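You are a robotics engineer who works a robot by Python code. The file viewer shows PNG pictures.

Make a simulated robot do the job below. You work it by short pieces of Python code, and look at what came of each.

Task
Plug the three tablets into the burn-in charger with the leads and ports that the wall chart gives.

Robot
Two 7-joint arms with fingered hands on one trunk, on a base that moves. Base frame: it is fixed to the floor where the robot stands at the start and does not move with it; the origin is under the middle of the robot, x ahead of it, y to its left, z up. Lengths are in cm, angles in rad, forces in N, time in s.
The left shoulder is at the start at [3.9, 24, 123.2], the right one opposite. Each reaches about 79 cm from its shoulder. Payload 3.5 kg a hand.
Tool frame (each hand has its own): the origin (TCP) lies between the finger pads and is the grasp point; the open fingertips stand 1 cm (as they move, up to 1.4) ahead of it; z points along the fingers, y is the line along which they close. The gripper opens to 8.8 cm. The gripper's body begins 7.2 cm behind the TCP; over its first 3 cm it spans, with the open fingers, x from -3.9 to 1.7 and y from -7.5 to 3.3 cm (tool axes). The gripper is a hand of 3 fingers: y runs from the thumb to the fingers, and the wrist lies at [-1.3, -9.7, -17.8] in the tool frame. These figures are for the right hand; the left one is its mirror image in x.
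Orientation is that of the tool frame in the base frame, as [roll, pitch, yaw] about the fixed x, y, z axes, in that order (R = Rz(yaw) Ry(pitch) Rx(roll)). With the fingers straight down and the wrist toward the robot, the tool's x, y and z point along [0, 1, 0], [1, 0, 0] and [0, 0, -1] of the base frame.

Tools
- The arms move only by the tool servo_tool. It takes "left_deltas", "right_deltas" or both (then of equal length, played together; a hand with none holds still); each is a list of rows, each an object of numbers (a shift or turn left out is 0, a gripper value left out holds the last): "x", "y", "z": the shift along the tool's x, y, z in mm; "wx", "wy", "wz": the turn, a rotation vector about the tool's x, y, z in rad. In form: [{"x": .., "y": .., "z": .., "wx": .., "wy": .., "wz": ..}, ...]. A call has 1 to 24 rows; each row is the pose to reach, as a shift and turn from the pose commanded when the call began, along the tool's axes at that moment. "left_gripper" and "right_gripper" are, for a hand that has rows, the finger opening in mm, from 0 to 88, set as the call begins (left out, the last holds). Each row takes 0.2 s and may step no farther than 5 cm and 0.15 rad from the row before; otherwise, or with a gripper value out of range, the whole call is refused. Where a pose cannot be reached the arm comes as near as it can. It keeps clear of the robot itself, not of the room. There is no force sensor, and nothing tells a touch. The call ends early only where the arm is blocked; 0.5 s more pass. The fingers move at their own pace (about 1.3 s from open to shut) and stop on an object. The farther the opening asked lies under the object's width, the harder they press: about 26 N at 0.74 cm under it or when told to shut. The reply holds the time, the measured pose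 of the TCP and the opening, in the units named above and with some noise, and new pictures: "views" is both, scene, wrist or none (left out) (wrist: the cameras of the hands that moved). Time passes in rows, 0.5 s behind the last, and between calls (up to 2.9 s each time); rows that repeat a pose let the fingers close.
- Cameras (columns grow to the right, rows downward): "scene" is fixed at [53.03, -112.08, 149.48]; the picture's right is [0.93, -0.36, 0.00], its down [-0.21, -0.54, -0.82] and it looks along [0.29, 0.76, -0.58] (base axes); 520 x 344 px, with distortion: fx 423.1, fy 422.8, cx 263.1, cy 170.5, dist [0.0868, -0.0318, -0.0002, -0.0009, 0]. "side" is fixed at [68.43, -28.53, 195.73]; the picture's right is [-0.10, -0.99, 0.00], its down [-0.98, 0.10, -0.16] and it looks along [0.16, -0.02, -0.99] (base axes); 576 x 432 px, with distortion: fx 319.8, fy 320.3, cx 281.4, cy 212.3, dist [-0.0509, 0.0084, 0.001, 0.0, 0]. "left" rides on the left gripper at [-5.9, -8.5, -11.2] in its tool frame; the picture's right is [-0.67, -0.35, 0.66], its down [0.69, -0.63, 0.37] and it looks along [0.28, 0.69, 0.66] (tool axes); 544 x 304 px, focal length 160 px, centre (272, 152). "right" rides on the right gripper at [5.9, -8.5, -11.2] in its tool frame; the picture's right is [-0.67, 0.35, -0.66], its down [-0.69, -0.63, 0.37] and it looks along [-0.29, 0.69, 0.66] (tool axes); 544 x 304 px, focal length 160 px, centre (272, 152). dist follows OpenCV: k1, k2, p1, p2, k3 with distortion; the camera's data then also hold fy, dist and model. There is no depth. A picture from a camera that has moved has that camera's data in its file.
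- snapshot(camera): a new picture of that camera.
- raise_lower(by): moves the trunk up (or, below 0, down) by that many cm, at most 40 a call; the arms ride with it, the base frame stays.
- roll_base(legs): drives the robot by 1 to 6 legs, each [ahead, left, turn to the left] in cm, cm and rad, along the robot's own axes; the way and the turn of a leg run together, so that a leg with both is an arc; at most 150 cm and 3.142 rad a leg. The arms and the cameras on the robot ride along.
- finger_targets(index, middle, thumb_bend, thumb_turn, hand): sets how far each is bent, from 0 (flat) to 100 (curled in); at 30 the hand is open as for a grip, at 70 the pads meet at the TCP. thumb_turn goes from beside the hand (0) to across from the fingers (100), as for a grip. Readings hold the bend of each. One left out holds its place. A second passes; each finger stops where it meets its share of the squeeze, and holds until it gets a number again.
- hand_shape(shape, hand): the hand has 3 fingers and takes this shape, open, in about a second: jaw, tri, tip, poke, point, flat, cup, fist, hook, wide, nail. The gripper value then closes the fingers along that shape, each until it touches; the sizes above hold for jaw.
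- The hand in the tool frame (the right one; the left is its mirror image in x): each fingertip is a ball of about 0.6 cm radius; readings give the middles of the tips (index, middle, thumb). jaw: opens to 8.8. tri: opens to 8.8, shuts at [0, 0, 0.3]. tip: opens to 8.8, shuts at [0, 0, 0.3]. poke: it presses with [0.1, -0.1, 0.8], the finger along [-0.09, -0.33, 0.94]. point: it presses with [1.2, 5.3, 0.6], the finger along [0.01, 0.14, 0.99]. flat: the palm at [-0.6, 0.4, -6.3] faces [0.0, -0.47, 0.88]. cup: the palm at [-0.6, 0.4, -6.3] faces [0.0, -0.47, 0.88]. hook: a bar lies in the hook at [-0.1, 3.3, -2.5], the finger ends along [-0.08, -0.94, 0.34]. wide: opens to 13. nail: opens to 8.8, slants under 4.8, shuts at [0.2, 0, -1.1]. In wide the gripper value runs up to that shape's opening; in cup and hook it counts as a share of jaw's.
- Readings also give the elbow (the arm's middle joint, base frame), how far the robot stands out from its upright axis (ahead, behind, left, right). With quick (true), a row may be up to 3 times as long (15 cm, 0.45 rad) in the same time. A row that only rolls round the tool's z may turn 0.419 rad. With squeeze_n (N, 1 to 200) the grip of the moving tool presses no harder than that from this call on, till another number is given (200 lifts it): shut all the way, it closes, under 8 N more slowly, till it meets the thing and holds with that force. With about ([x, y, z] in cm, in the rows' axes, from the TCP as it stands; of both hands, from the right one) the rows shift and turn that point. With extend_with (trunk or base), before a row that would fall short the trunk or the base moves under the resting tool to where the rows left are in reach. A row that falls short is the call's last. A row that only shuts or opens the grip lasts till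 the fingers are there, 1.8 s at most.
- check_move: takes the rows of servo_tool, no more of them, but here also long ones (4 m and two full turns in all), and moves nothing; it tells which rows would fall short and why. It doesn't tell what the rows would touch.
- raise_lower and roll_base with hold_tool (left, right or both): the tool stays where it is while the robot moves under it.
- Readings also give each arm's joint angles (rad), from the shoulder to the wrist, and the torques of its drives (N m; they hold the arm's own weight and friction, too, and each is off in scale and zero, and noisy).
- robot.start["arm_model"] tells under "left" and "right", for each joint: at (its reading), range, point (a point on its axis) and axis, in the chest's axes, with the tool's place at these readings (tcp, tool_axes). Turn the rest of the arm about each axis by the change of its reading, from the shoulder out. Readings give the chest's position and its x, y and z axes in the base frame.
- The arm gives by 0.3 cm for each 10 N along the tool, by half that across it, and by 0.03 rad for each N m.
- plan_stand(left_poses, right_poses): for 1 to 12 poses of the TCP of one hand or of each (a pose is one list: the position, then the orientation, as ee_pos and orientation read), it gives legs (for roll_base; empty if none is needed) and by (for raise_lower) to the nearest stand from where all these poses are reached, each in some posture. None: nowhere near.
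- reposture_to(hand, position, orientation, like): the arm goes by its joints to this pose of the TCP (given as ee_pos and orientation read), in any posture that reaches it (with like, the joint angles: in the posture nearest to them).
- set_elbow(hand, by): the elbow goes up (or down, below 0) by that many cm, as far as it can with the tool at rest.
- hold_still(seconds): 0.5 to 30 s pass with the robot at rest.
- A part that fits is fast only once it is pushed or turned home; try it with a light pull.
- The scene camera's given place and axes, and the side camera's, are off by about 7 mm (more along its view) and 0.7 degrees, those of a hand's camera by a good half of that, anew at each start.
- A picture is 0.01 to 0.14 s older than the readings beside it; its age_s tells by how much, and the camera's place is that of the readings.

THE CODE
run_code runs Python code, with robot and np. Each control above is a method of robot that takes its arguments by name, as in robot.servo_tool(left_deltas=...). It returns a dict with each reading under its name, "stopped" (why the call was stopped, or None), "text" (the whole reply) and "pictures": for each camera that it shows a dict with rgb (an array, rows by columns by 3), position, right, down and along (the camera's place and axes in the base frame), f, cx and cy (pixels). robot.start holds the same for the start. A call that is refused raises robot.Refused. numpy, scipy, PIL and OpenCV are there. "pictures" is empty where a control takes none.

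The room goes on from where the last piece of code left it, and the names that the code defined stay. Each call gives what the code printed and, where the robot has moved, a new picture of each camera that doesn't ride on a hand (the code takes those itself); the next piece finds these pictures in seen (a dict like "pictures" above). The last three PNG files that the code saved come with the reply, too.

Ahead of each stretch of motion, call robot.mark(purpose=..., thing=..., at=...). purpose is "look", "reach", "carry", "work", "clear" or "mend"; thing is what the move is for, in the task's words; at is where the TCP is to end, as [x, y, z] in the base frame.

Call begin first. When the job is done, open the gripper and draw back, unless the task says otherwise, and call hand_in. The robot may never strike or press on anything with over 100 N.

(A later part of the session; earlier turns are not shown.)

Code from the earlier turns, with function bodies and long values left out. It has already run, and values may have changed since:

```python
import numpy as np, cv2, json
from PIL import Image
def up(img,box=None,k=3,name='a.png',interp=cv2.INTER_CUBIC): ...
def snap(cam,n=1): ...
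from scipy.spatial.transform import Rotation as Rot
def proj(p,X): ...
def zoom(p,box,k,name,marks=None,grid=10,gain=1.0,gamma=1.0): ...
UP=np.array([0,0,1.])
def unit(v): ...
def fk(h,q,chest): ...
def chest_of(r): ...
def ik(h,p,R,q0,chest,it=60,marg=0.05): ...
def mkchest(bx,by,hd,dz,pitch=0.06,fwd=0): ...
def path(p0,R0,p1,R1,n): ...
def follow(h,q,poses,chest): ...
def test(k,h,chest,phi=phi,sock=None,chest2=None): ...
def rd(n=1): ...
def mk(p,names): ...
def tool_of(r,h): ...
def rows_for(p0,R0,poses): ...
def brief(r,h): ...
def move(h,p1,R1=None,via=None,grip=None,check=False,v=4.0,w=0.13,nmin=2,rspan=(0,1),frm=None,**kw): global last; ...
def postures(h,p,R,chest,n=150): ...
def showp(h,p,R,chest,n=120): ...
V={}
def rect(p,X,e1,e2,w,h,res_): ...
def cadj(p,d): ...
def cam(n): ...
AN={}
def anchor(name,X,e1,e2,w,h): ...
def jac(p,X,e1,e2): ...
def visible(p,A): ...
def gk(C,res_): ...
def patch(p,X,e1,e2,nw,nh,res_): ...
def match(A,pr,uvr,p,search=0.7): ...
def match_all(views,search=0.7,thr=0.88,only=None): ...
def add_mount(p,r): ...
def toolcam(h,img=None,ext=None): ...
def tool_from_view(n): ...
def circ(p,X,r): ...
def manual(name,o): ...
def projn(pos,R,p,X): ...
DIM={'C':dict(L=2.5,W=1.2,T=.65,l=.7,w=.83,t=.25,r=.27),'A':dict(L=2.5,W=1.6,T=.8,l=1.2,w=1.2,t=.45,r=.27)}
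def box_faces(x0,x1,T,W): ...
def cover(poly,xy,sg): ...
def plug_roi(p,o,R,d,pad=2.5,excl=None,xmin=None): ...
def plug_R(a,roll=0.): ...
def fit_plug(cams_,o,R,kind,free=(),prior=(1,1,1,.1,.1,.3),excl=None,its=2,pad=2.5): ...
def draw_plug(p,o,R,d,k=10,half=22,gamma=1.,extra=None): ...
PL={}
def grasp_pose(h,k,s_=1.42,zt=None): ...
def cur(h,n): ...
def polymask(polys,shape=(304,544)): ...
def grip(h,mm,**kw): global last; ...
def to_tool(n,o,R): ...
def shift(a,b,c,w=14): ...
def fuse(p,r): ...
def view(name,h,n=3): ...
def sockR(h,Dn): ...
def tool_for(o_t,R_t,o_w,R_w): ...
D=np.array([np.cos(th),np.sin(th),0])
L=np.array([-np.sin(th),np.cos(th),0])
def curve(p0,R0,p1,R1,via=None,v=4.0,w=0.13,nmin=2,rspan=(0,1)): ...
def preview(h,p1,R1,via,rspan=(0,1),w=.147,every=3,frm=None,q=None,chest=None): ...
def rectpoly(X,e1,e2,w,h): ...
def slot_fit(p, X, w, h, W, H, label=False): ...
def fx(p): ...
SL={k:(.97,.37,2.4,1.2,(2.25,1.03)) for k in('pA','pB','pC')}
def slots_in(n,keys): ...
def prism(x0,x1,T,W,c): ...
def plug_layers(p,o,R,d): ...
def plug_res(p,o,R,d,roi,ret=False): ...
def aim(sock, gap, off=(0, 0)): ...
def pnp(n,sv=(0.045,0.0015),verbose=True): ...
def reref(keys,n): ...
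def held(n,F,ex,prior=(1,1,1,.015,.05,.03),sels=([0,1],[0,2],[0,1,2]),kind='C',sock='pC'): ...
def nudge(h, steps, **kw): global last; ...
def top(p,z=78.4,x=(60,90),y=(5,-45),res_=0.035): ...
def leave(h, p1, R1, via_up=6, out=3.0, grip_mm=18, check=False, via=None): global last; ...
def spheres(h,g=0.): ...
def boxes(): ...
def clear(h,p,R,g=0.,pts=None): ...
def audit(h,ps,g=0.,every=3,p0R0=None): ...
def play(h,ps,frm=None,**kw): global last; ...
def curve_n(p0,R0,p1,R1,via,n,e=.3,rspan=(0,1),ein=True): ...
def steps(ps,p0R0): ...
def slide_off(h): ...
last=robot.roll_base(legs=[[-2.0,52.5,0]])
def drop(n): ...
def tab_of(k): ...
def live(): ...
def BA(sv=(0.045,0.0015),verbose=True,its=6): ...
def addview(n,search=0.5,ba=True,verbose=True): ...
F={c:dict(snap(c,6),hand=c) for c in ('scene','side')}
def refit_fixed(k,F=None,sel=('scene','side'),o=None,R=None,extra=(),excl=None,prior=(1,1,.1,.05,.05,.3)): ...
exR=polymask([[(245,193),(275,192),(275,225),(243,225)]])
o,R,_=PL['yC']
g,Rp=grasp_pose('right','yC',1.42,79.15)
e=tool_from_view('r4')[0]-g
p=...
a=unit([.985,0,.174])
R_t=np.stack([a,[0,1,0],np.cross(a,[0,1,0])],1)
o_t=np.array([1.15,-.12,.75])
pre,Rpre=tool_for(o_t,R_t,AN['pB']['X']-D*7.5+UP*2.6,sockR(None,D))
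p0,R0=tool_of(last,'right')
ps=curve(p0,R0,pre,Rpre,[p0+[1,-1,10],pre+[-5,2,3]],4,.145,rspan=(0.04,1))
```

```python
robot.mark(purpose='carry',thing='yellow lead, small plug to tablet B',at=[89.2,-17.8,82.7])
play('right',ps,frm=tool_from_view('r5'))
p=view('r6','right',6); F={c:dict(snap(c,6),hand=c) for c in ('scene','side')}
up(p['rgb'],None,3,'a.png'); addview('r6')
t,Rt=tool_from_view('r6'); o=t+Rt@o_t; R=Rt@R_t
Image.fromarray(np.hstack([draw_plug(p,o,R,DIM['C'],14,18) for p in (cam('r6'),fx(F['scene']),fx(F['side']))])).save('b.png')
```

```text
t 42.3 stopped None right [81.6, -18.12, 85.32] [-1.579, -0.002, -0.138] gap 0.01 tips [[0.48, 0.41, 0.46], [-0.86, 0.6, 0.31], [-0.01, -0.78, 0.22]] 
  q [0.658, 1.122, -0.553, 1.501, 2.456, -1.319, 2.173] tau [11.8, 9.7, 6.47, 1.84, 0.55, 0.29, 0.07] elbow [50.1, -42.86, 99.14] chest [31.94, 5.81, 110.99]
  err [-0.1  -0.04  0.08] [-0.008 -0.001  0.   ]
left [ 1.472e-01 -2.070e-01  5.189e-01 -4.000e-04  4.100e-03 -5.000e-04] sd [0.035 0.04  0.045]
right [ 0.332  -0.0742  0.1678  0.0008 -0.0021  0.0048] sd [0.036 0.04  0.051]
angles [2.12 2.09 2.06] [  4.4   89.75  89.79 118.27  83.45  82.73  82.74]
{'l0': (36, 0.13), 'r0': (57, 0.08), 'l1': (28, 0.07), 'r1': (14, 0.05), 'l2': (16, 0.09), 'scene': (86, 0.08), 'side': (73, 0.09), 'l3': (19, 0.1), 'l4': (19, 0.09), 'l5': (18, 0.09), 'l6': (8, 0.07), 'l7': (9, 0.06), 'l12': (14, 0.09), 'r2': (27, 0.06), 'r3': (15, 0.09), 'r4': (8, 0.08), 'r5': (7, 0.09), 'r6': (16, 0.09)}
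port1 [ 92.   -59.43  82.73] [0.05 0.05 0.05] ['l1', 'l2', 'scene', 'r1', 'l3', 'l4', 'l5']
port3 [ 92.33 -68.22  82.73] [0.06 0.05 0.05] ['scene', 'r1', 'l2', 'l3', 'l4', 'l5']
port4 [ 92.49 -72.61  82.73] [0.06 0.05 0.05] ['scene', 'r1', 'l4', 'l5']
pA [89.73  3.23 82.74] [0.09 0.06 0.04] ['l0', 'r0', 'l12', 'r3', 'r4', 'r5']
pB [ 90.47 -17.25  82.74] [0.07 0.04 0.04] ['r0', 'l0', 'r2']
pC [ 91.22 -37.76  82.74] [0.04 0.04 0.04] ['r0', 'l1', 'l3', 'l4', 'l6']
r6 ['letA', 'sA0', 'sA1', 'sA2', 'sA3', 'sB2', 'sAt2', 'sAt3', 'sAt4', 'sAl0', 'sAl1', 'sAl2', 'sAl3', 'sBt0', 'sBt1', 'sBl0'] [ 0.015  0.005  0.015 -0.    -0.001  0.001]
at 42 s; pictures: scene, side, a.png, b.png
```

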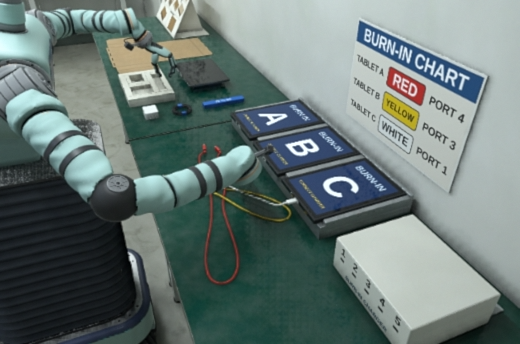

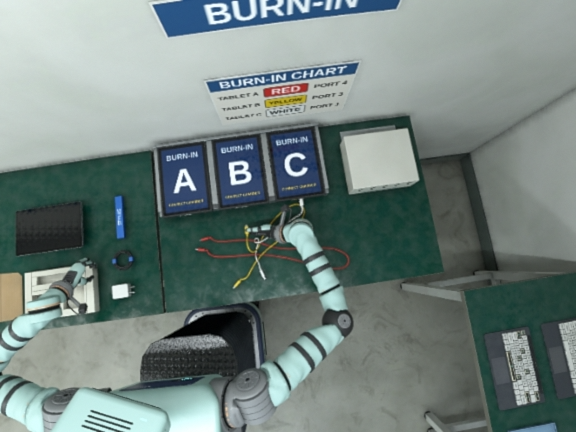

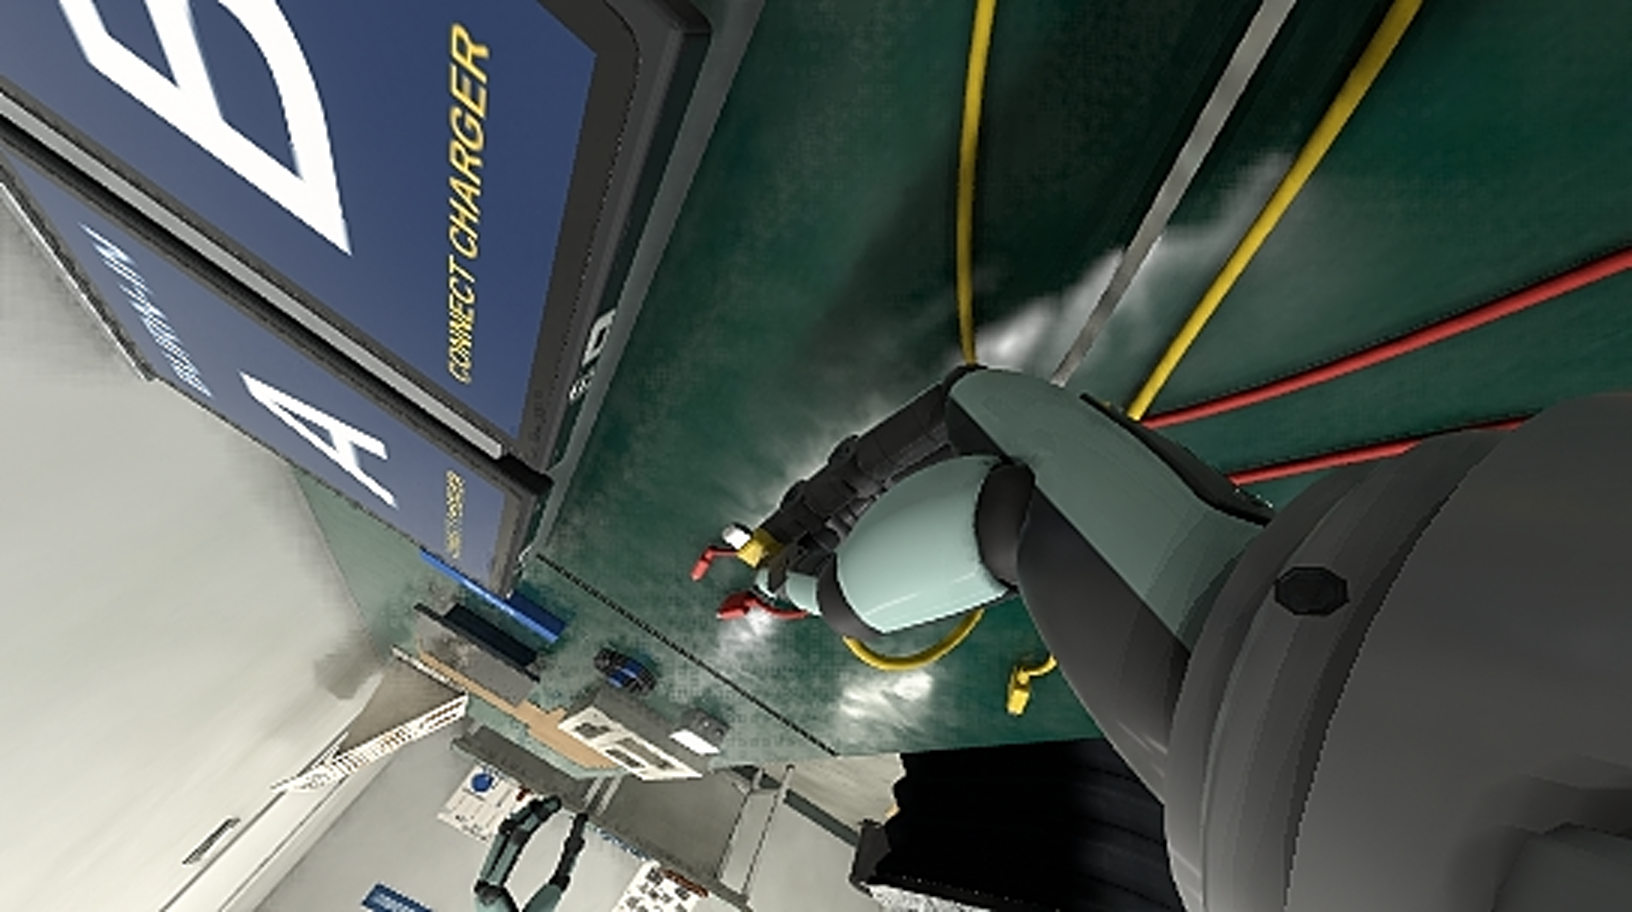

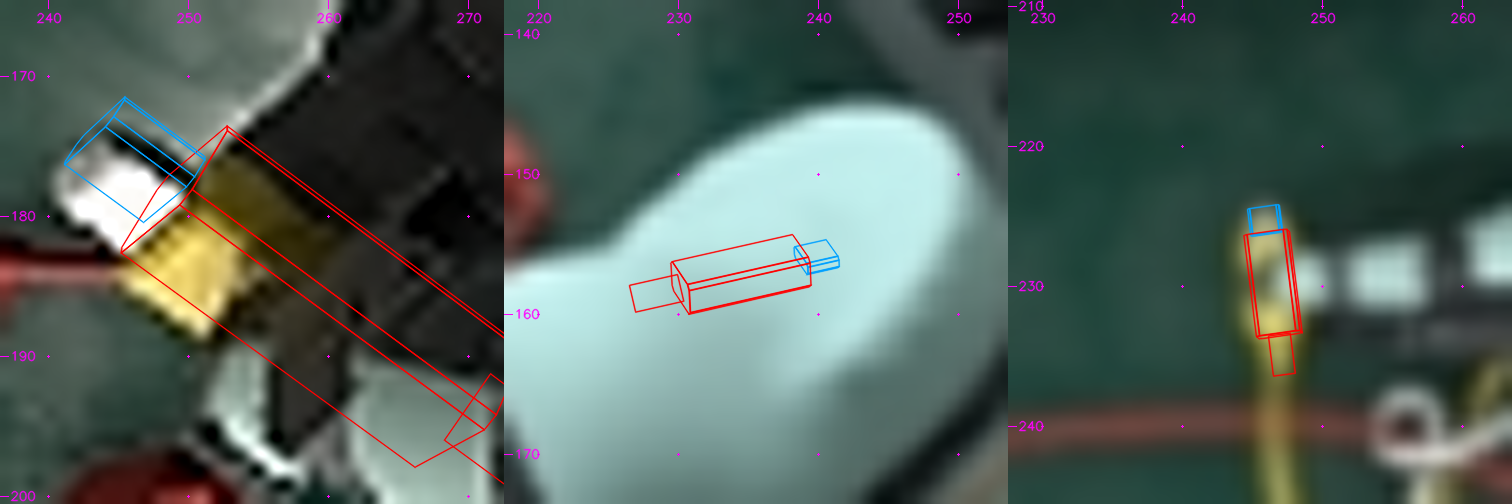

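```python
print(slot_fit(cam('r6'),AN['pB']['X'],*SL['pB']), slot_fit(cam('r2'),AN['pB']['X'],*SL['pB']),AN['pB']['X'])
def newanchors(t_,n):
    c=AN['let'+t_]['X']; ks=[]
    for j,a_ in enumerate((-4.4,-2.2,0,2.2,4.4)):
        k='s%su%d'%(t_,j); ks.append(k)
        X=AN['p'+t_]['X']+D*4.65-L*a_; X[2]=AN['let'+t_]['X'][2]; anchor(k,X,-L,-D,2.4,2.0)
    match_all(list(V),0.3,thr=.85,only=ks); print({k:list(AN[k]['obs']) for k in ks})
newanchors('B','r6'); slots_in('r6',['pB']); BA()
def held(n,F,ex,prior=(1,1,1,.015,.05,.03),sels=([0,1],[0,2],[0,1,2]),kind='C',sock='pC',more=()):
    t,Rt=tool_from_view(n); o0=t+Rt@o_t; R0=Rt@R_t; cs=[cam(n)]+[fx(F[c]) for c in ('scene','side')]+list(more)
    for sel in sels:
        o,R,d,sd,c=fit_plug([cs[i] for i in sel],o0,R0,kind,excl=[ex[i] for i in sel],prior=prior,its=3)
        tip=o+R[:,0]*d['l']-AN[sock]['X']; a,b=to_tool(n,o,R)
        print(sel,'nose from socket: ahead %.2f left %.2f up %.2f'%(tip@D,tip@L,tip[2]),'tool',a.round(2),'rot',np.degrees(Rot.from_matrix(R@sockR(None,D).T).as_rotvec()).round(1),sd[:3].round(3),round(c))
    Image.fromarray(np.hstack([draw_plug(cs[i],o,R,d,14,18,extra=[tuple(proj(cs[i],AN[sock]['X'])[0])]) for i in sel])).save('b.png')
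    return o,R
exR=polymask([[(252,160),(290,160),(290,215),(250,215),(252,189),(255,184),(259,182),(259,178),(254,174)],[(225,182),(244,182),(246,187),(225,188)]])
exD=polymask([[(246,227),(249,226),(262,224),(262,236),(250,234),(249,232),(246,231)]],(432,576))
o,R=held('r6',F,[exR,None,exD],sels=([0],),sock='pB',prior=(1,.03,1,.015,.05,.03))
o,R=held('r6',F,[exR,None,exD],sels=([0,2],),sock='pB')
Image.fromarray(np.vstack([rect(cam(n),AN['pB']['X'],-L,-UP,7,2.5,0.008) for n in ('r6','r2')])).save('a.png')
```

```text
(array([199.18157706, 112.27198659]), array([ 90.46594435, -17.23131544,  82.74029268]), (np.float64(0.99), np.float64(0.37))) (array([248.83064486,  96.46414748]), array([ 90.46671758, -17.25240239,  82.74070646]), (np.float64(1.03), np.float64(0.35))) [ 90.4664898  -17.24619045  82.7418242 ]
{'sBu0': ['r2', 'r0', 'l0', 'scene', 'r6'], 'sBu1': ['r2', 'r0', 'l0', 'side', 'r6'], 'sBu2': ['r2', 'l0', 'side', 'scene', 'r6'], 'sBu3': ['r2', 'l12', 'l0', 'r0', 'side', 'scene', 'r6'], 'sBu4': ['r2', 'l12', 'l0', 'r0', 'side', 'scene', 'r6']}
left [ 1.496e-01 -2.023e-01  5.265e-01 -5.000e-04  4.200e-03 -6.000e-04] sd [0.034 0.037 0.045]
right [ 0.328  -0.0817  0.1603  0.001  -0.0021  0.0047] sd [0.034 0.038 0.046]
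angles [2.12 2.07 2.05] [  4.4   89.75  89.79 118.27  83.45  82.73  82.74]
{'l0': (41, 0.11), 'r0': (61, 0.09), 'l1': (28, 0.07), 'r1': (14, 0.05), 'l2': (16, 0.1), 'scene': (90, 0.09), 'side': (77, 0.09), 'l3': (19, 0.1), 'l4': (19, 0.09), 'l5': (18, 0.09), 'l6': (8, 0.07), 'l7': (9, 0.06), 'l12': (16, 0.1), 'r2': (32, 0.06), 'r3': (15, 0.09), 'r4': (7, 0.09), 'r5': (7, 0.1), 'r6': (22, 0.08)}
port1 [ 92.   -59.43  82.73] [0.05 0.05 0.05] ['l1', 'l2', 'scene', 'r1', 'l3', 'l4', 'l5']
port3 [ 92.33 -68.22  82.73] [0.05 0.05 0.05] ['scene', 'r1', 'l2', 'l3', 'l4', 'l5']
port4 [ 92.49 -72.61  82.73] [0.06 0.05 0.05] ['scene', 'r1', 'l4', 'l5']
pA [89.74  3.23 82.74] [0.08 0.05 0.04] ['l0', 'r0', 'l12', 'r3', 'r4', 'r5']
pB [ 90.47 -17.24  82.74] [0.04 0.04 0.04] ['r0', 'l0', 'r2', 'r6']
pC [ 91.22 -37.77  82.74] [0.04 0.04 0.04] ['r0', 'l1', 'l3', 'l4', 'l6']
[0] nose from socket: ahead -6.91 left -0.28 up 3.07 tool [ 1.19 -0.4   0.56] rot [ 5.6 -8.7 -0.6] [0.029 0.102 0.166] 582
[0, 2] nose from socket: ahead -6.94 left -0.10 up 2.95 tool [ 1.12 -0.29  0.74] rot [ 6.1 -7.8 -1.2] [0.012 0.027 0.042] 602
at 42 s; pictures: b.png, a.png
```

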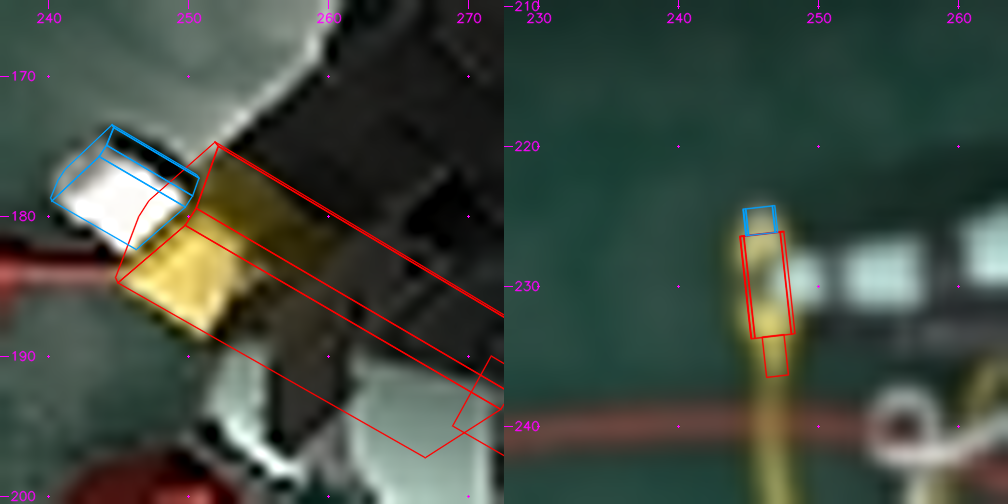

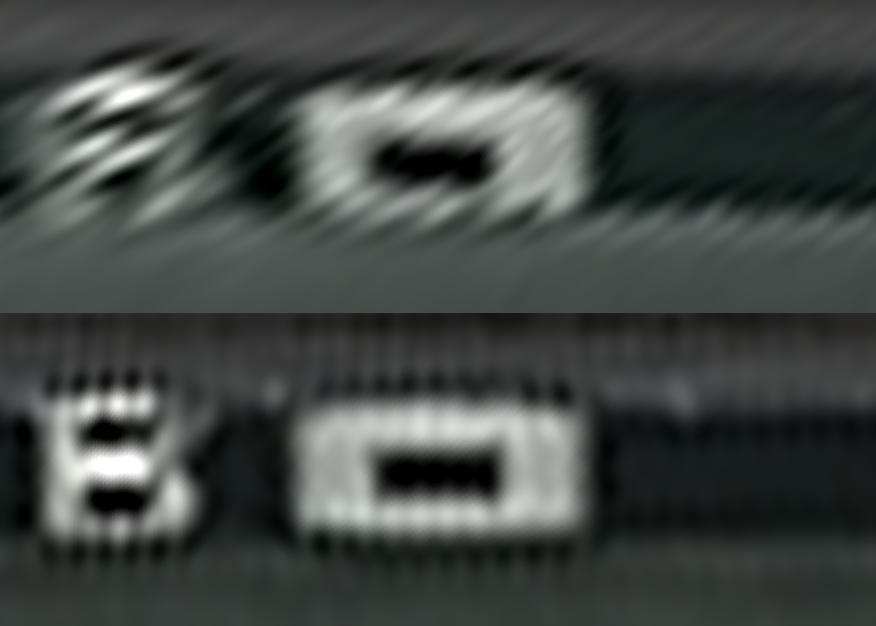

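```python
o_t,R_t=to_tool('r6',o,R); o_t=o_t+[0.01,-.02,-.025]; print(o_t.round(2))
p1,R1=aim('pB',1.08); p0,R0=tool_from_view('r6')
ps=curve(p0,R0,p1,R1,[p1-D*2.5+UP*2.0,p1-D*1.5],1.6,.05); audit('right',ps,0.3,2)
reref([k for k in AN if k[:2]=='sB'],'r6')
play('right',ps,frm=(p0,R0))
p=view('r7','right',6); F={c:dict(snap(c,8 if c=='side' else 1),hand=c) for c in ('scene','side')}
up(p['rgb'],None,3,'a.png'); addview('r7',0.4,verbose=False)
t,Rt=tool_from_view('r7'); o=t+Rt@o_t; R=Rt@R_t; print(t-p1)
Image.fromarray(np.hstack([draw_plug(p,o,R,DIM['C'],16,20,gamma=.8,extra=[tuple(proj(p,AN['pB']['X'])[0])]) for p in (cam('r7'),fx(F['side']))])).save('b.png')
```

```text
[ 1.13 -0.31  0.72]
1 [ 84.  -18.1  84.7] {'tray': (5.3, 3), 'charger': (20.6, 14), 'table': (3.3, 5)} elb [ 53. -41.  99.] [ 0.76  1.06 -0.61  1.35  2.46 -1.4   2.19] 0.0
3 [ 86.3 -18.   83.4] {'tray': (3.1, 3), 'charger': (19.7, 14), 'table': (2.1, 5)} elb [ 56. -39.  99.] [ 0.87  0.99 -0.67  1.19  2.46 -1.5   2.22] 0.0
5 [ 87.8 -17.9  82.7] {'tray': (1.7, 0), 'charger': (19.4, 14), 'table': (1.5, 5)} elb [ 58. -37.  99.] [ 0.95  0.94 -0.72  1.06  2.47 -1.57  2.24] 0.0
6 [ 88.2 -17.9  82.7] {'tray': (1.3, 0), 'charger': (19.4, 14), 'table': (1.4, 5)} elb [ 58. -37. 100.] [ 0.97  0.92 -0.73  1.03  2.47 -1.59  2.25] 0.02
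7 every row is in reach
t 44.1 stopped None right [88.19, -17.78, 82.61] [-1.697, 0.12, -0.124] gap 0.01 tips [[0.48, 0.41, 0.46], [-0.57, 0.52, 0.21], [0.23, -0.82, 0.32]] 
  q [0.969, 0.929, -0.73, 1.042, 2.475, -1.587, 2.253] tau [14.29, 9.67, 5.71, 2.1, 0.45, 0.45, 0.08] elbow [57.64, -37.09, 99.55] chest [31.93, 5.78, 111.05]
  err [ 0.03  0.1  -0.05] [ 0.006  0.001 -0.   ]
r7 ['letA', 'sA0', 'cBFR', 'sAl0', 'sAl1', 'sAl2', 'sAl3', 'sBt1', 'sBl0', 'sBu0', 'sBu1', 'sBu2', 'sBu3', 'sBu4'] [ 0.016 -0.054 -0.003 -0.    -0.001  0.001]
[ 0.03200378  0.03491633 -0.05397579]
at 44 s; pictures: scene, side, a.png, b.png
```

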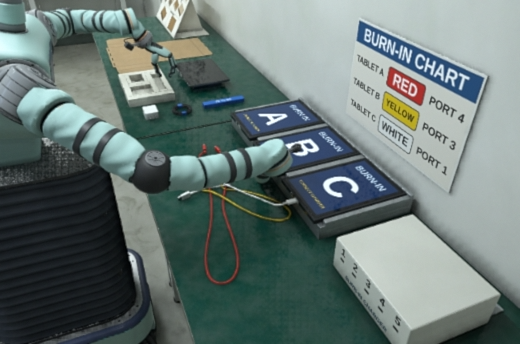

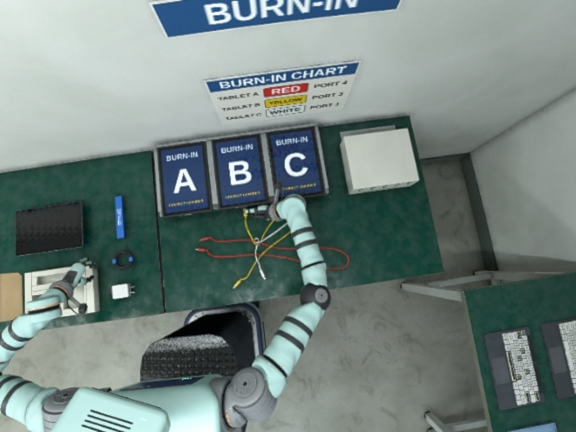

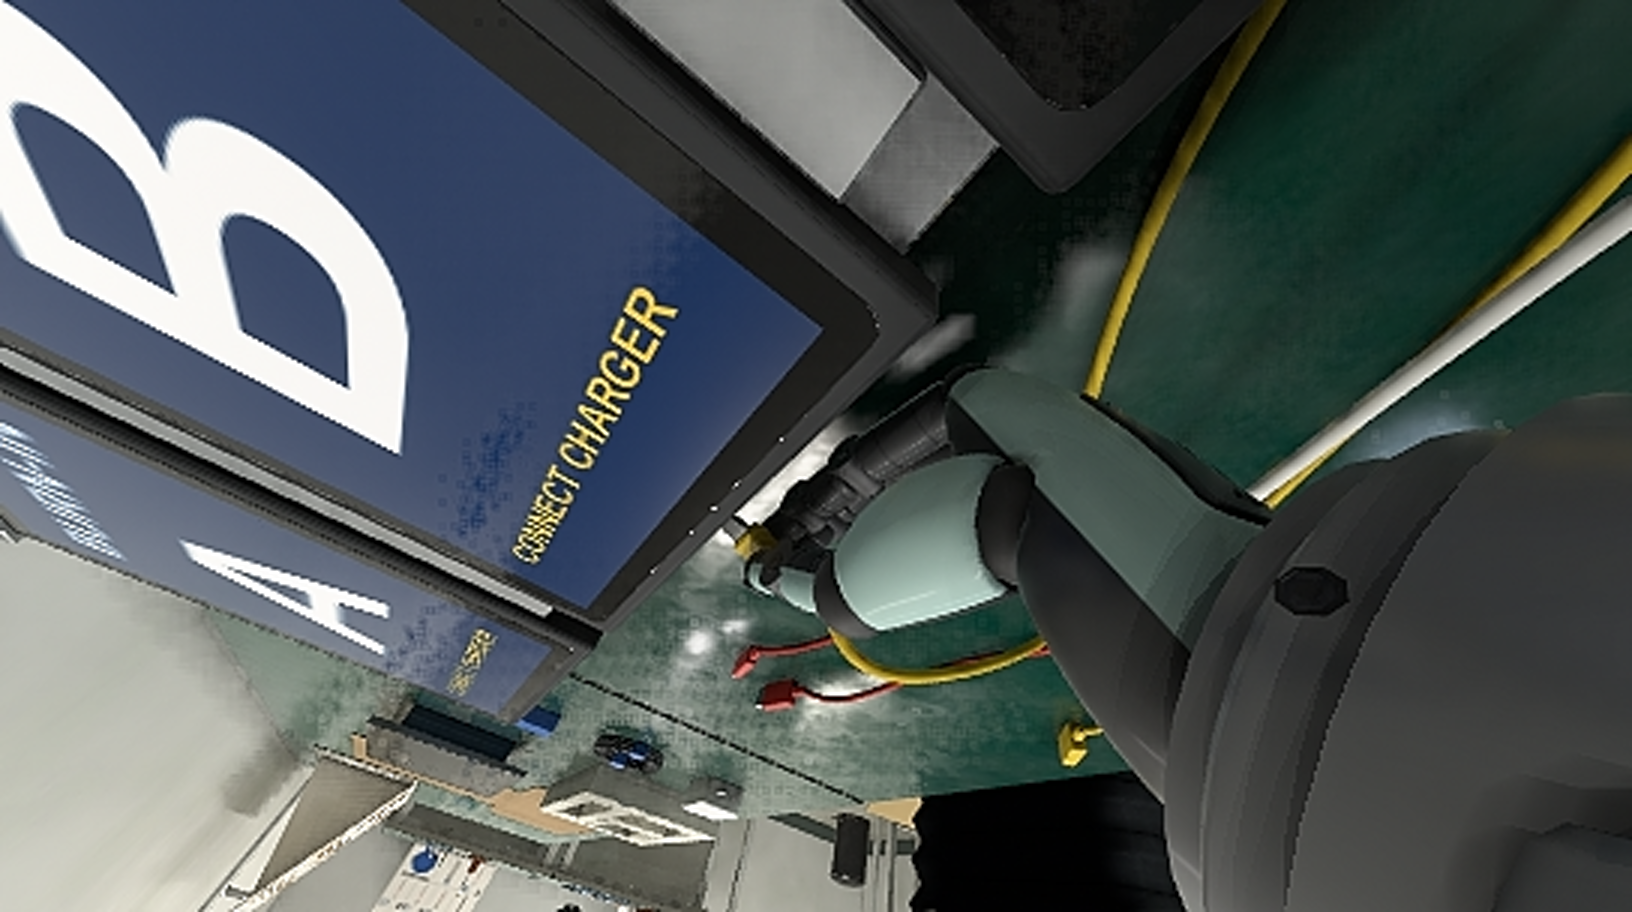

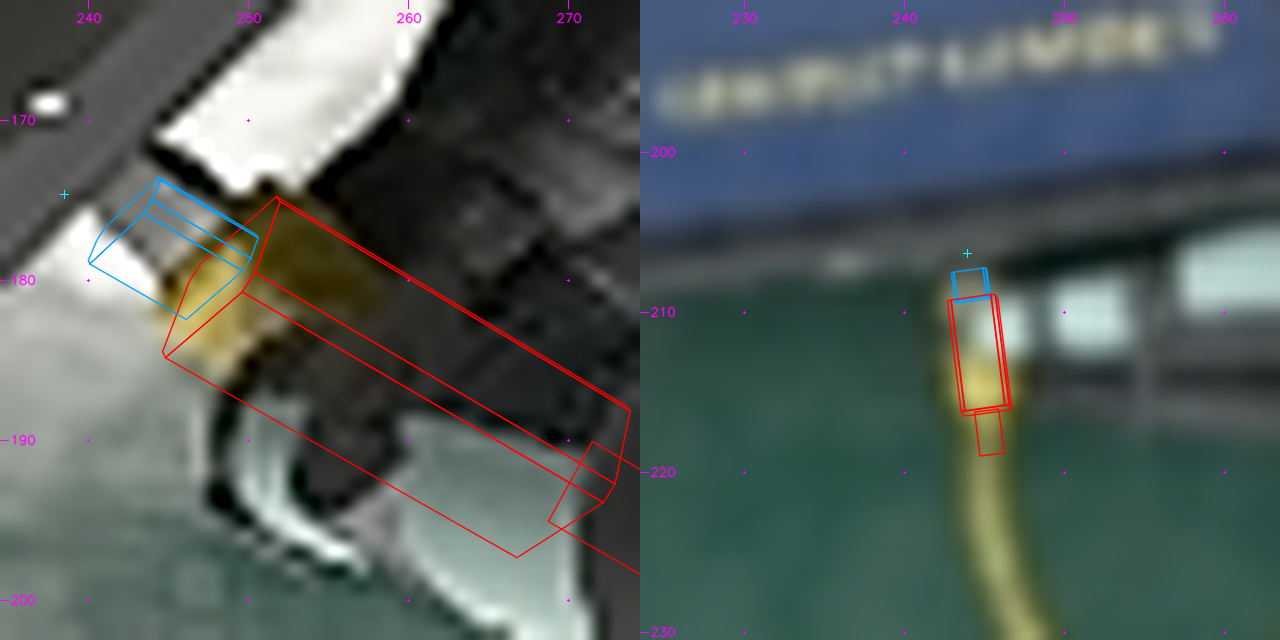

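```python
exR=polymask([[(253,160),(290,160),(290,215),(246,215),(248,186),(253,182),(258,181),(258,177),(254,173)],[(225,160),(249,160),(244,170),(239,176),(232,183),(225,183)]])
exD=polymask([[(244,209),(247,208),(262,205),(262,219),(249,217),(248,213),(244,212)],[(232,198),(256,198),(256,205),(232,207)]],(432,576))
o,R=held('r7',F,[exR,None,exD],sels=([0],),sock='pB',prior=(1,.03,1,.015,.05,.03))
o,R=held('r7',F,[exR,None,exD],sels=([0,2],),sock='pB',prior=(1,1,1,.03,.05,.05))
Image.fromarray(np.hstack([zoom(V[n],(232,162,272,200),20,None,gamma=.7,grid=5) for n in ('r6','r7')])).save('a.png')
```

```text
[0] nose from socket: ahead -0.18 left -0.20 up -0.17 tool [ 1.38 -0.33  0.51] rot [-3.8  9.5  1.3] [0.012 0.029 0.04 ] 556
[0, 2] nose from socket: ahead -0.23 left -0.02 up -0.32 tool [ 1.31 -0.2   0.72] rot [-2.7 10.2  0.1] [0.015 0.037 0.044] 577
at 44 s; pictures: b.png, a.png
```

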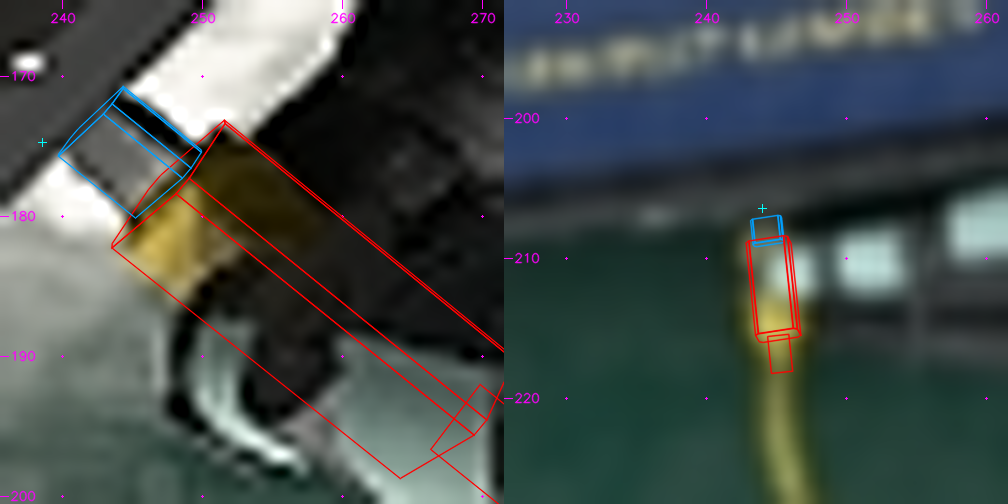

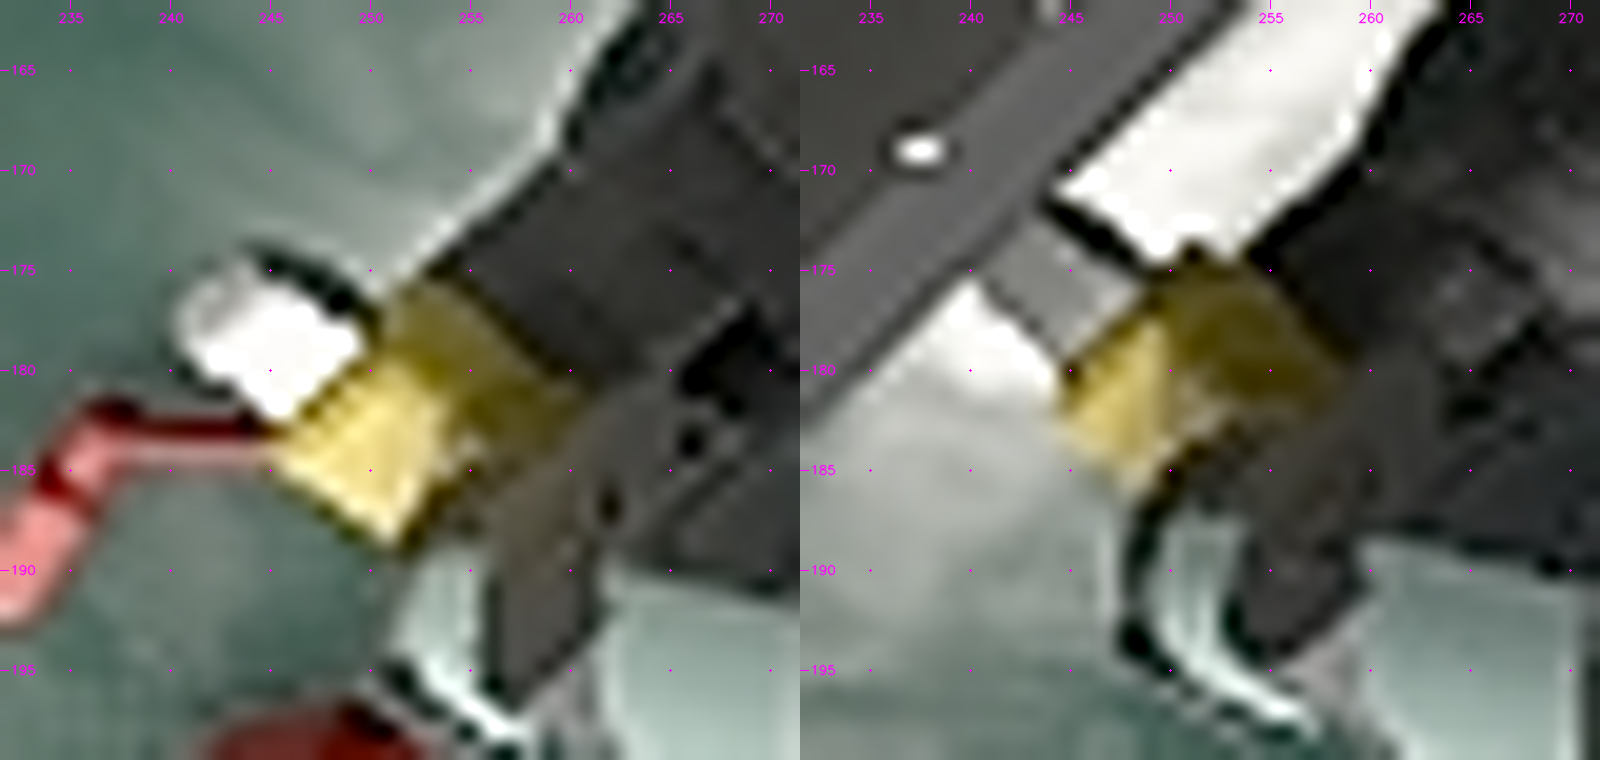

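```python
o_t,R_t=to_tool('r7',o,R); print(o_t.round(2),R_t.round(3))
p1,R1=aim('pB',1.08); p0,R0=tool_from_view('r7')
ps=curve_n(p0,R0,p1,R1,[],3,.3); print([clear('right',*x) for x in ps[-1:]])
play('right',ps,frm=(p0,R0))
p=view('r8','right',6); F={c:dict(snap(c,8 if c=='side' else 1),hand=c) for c in ('scene','side')}
addview('r8',0.4,verbose=False)
t,Rt=tool_from_view('r8'); o=t+Rt@o_t; R=Rt@R_t; print(t-p1)
Image.fromarray(np.hstack([draw_plug(p,o,R,DIM['C'],16,20,gamma=.8,extra=[tuple(proj(p,AN['pB']['X'])[0])]) for p in (cam('r8'),fx(F['side']))])).save('a.png')
exR=polymask([[(253,160),(290,160),(290,215),(246,215),(248,186),(253,182),(258,181),(258,177),(254,173)],[(225,160),(247,160),(242,170),(237,176),(230,183),(225,183)]])
o,R=held('r8',F,[exR,None,exD],sels=([0,2],),sock='pB',prior=(1,1,1,.03,.05,.05))
```

```text
[ 1.31 -0.2   0.72] [[ 0.986 -0.052 -0.157]
 [ 0.042  0.997 -0.066]
 [ 0.16   0.059  0.985]]
[{'tray': (1.1, 5), 'charger': (19.1, 14), 'table': (1.2, 6)}]
t 45.3 stopped None right [88.21, -17.79, 82.56] [-1.626, -0.045, -0.122] gap 0.01 tips [[0.48, 0.41, 0.46], [-0.58, 0.41, 0.12], [0.34, -0.91, 0.25]] 
  q [0.862, 0.937, -0.635, 1.136, 2.407, -1.431, 2.073] tau [13.46, 9.3, 6.42, 1.64, 0.61, 0.32, 0.06] elbow [55.76, -38.41, 97.94] chest [31.91, 5.77, 111.05]
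  err [0.2  0.05 0.02] [ 0.004  0.007 -0.   ]
r8 ['letA', 'sA0', 'sA1', 'cABR', 'sB2', 'sB3', 'cBFR', 'sAt3', 'sAt4', 'sAl0', 'sAl1', 'sAl2', 'sAl3', 'sBt0', 'sBt1', 'sBl0', 'sBl2', 'sBu0', 'sBu1', 'sBu2', 'sBu3', 'sBu4'] [ 0.049  0.008  0.031  0.    -0.002  0.001]
[ 0.08468353  0.06310961 -0.0064894 ]
[0, 2] nose from socket: ahead -0.27 left -0.01 up -0.09 tool [ 1.39 -0.14  0.66] rot [ 0.4  2.  -0.3] [0.018 0.043 0.055] 277
at 45 s; pictures: scene, side, a.png, b.png
```

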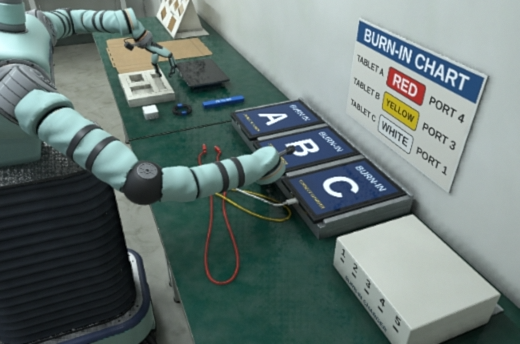

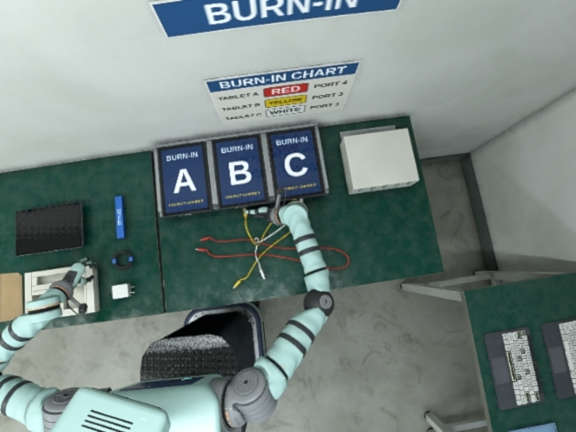

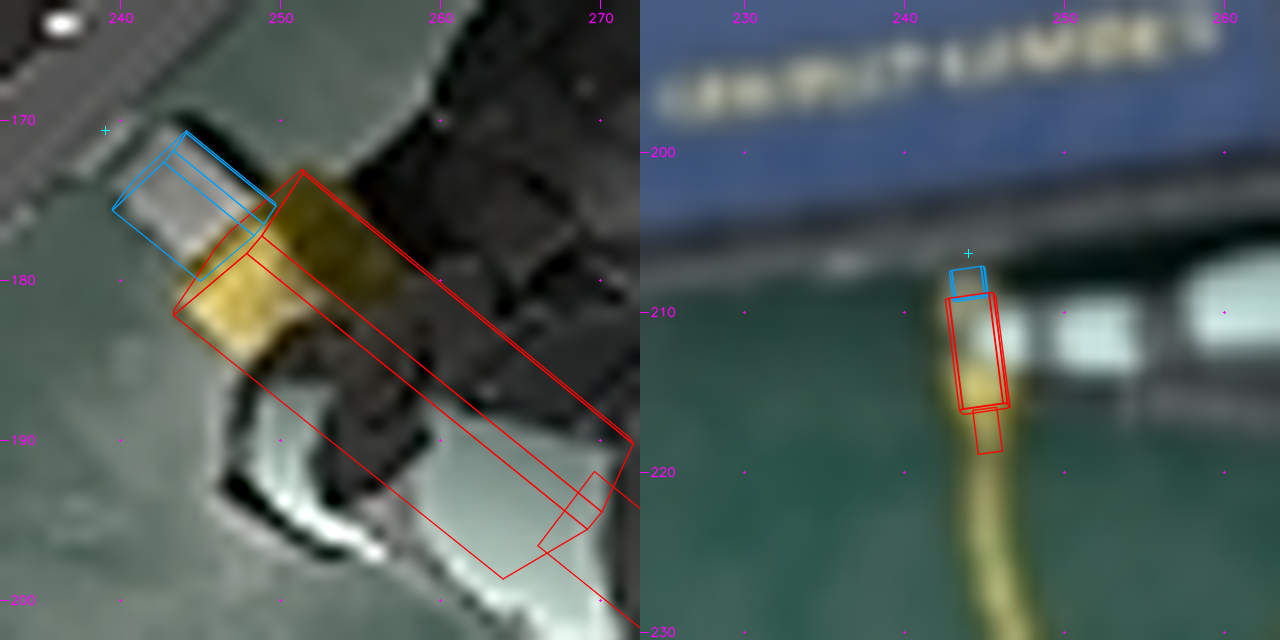

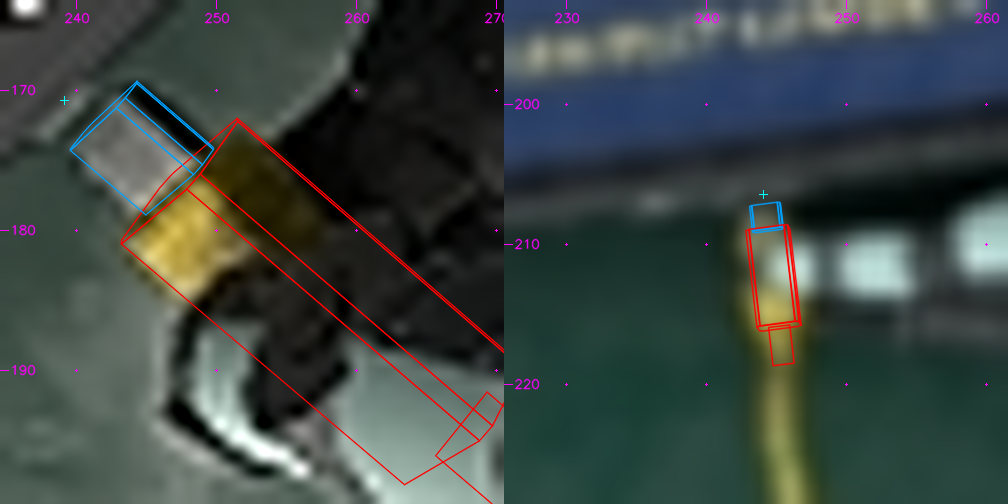

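```python
o_t,R_t=to_tool('r8',o,R)
robot.mark(purpose='work',thing='yellow lead, small plug into tablet B',at=[89.2,-17.75,82.7])
u=UP*0.12
nudge('right',[u+D*x for x in (0.1,0.35,0.65,0.95)])
p=view('r9','right',5); F={c:dict(snap(c,6 if c=='side' else 1),hand=c) for c in ('scene','side')}
def tabpnp(n,t_):
    match_all([n],0.5,only=[k for k in AN if tab_of(k)==t_ and k[0] in 'scl']); pnp(n,sv=(.15,.0015),verbose=False)
tabpnp('r9','B')
exR=polymask([[(254,160),(290,160),(290,215),(246,215),(248,186),(253,182),(258,181),(258,177),(254,173)],[(225,160),(254,160),(247,171),(241,177),(234,184),(225,184)]])
exD=polymask([[(244,207),(247,206),(262,203),(262,217),(249,215),(248,211),(244,210)],[(232,198),(256,198),(256,205),(232,207)]],(432,576))
o,R=held('r9',F,[exR,None,exD],sels=([0,2],),sock='pB',prior=(1,.1,.1,.02,.03,.03))
Image.fromarray(np.hstack([zoom(V[n],(232,162,272,200),20,None,gamma=.7,grid=5) for n in ('r8','r9')])).save('a.png')
```

```text
t 46.6 stopped None right [88.79, -17.79, 82.7] [-1.628, -0.045, -0.113] gap 0.01 tips [[0.6, 0.47, 0.36], [-0.74, 0.46, 0.27], [0.33, -0.82, 0.24]] 
  q [0.89, 0.918, -0.642, 1.086, 2.414, -1.457, 2.068] tau [17.32, 8.93, 7.37, 1.08, 0.56, 1.8, 0.32] elbow [56.83, -37.63, 98.13] chest [31.76, 5.9, 111.03]
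  moved ahead 0.58 left -0.02 up 0.14
  dF ahead 9.8 left 1.7 up -0.5 [ 3.86 -0.37  0.95 -0.56 -0.05  1.48  0.26]
  fk moved ahead 0.56 left 0.06 up 0.06
[0, 2] nose from socket: ahead 0.11 left -0.13 up 0.13 tool [ 1.29 -0.18  0.61] rot [ 0.1  0.8 -2.7] [0.015 0.039 0.05 ] 270
at 47 s; pictures: scene, side, b.png, a.png
```

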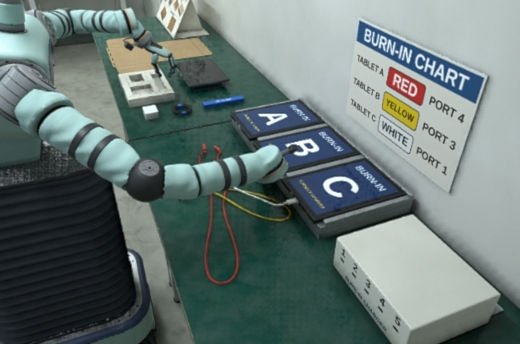

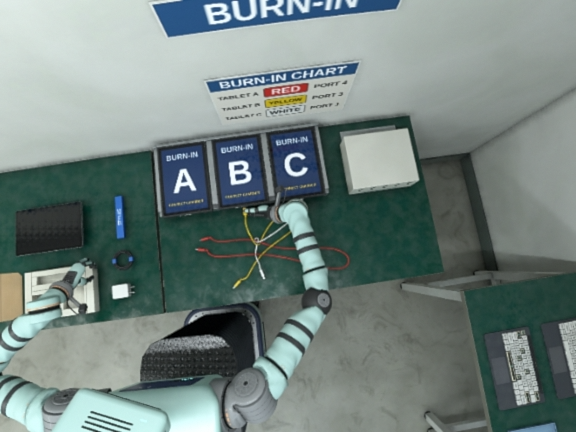

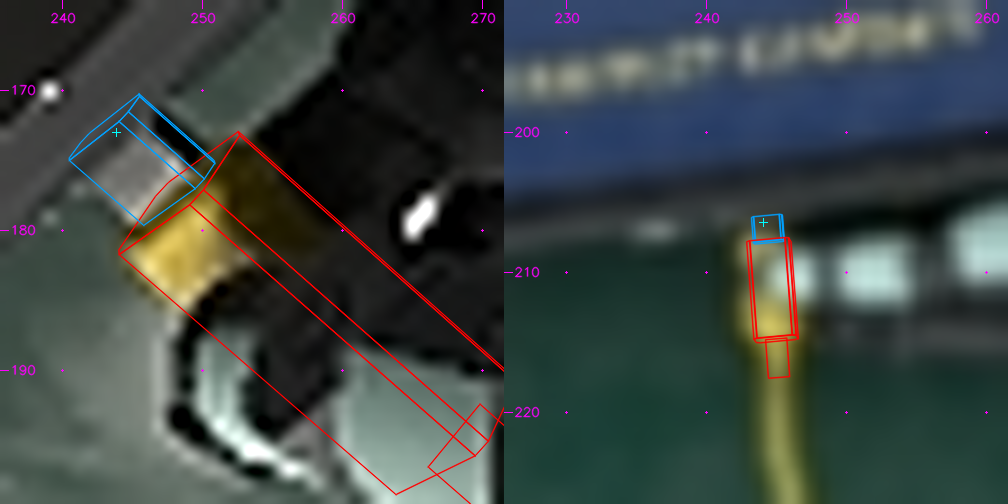

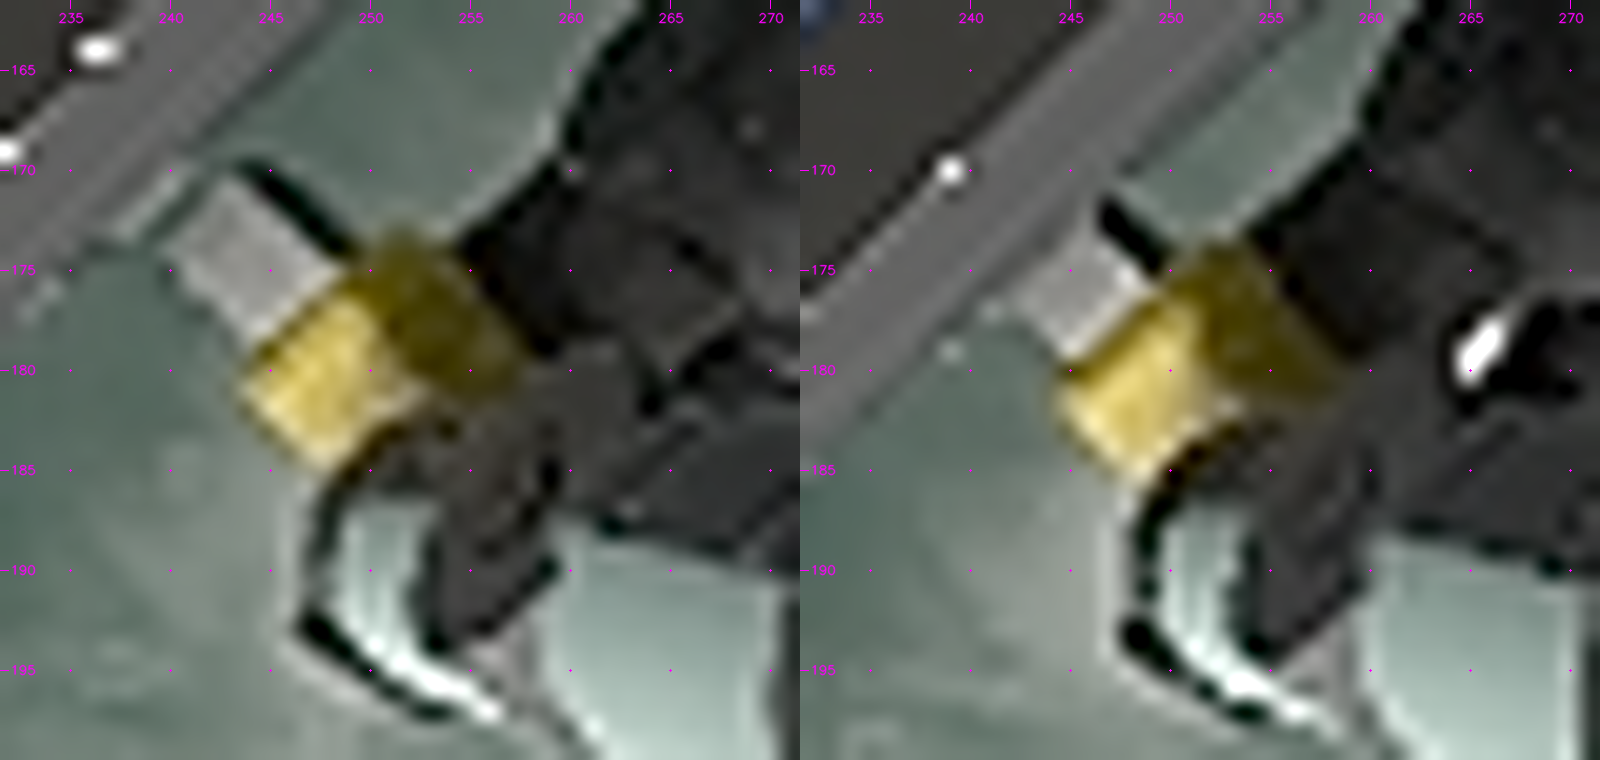

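```python
o_t9,R_t9=to_tool('r9',o,R)
nudge('right',[D*x for x in (0.17,0.34,0.5)])
p=view('r10','right',5); F={c:dict(snap(c,6 if c=='side' else 1),hand=c) for c in ('scene','side')}
tabpnp('r10','B')
for n in ('r8','r9','r10'):
    e=tool_from_view(n)[0]-AN['pB']['X']; print(n,round(e@D,2),round(e@L,2),round(e[2],2))
Image.fromarray(np.hstack([zoom(V[n],(232,162,272,200),20,None,gamma=.7,grid=5) for n in ('r9','r10')])).save('a.png')
```

```text
t 47.7 stopped None right [89.28, -17.83, 82.55] [-1.628, -0.043, -0.114] gap 0.01 tips [[0.6, 0.47, 0.36], [-0.84, 0.49, 0.25], [0.26, -0.79, 0.32]] 
  q [0.909, 0.902, -0.646, 1.049, 2.417, -1.471, 2.059] tau [17.68, 9.03, 8.11, 1.41, 0.73, 2.07, 0.28] elbow [57.2, -37.3, 97.86] chest [31.77, 5.88, 111.03]
  moved ahead 0.49 left -0.06 up -0.15
  dF ahead 0.8 left 0.1 up 0.9 [ 0.36  0.1   0.74  0.33  0.17  0.27 -0.04]
  fk moved ahead 0.53 left 0.03 up -0.05
r8 -2.4 -0.45 -0.24
r9 -1.91 -0.51 -0.07
r10 -1.36 -0.53 -0.14
at 48 s; pictures: scene, side, a.png
```

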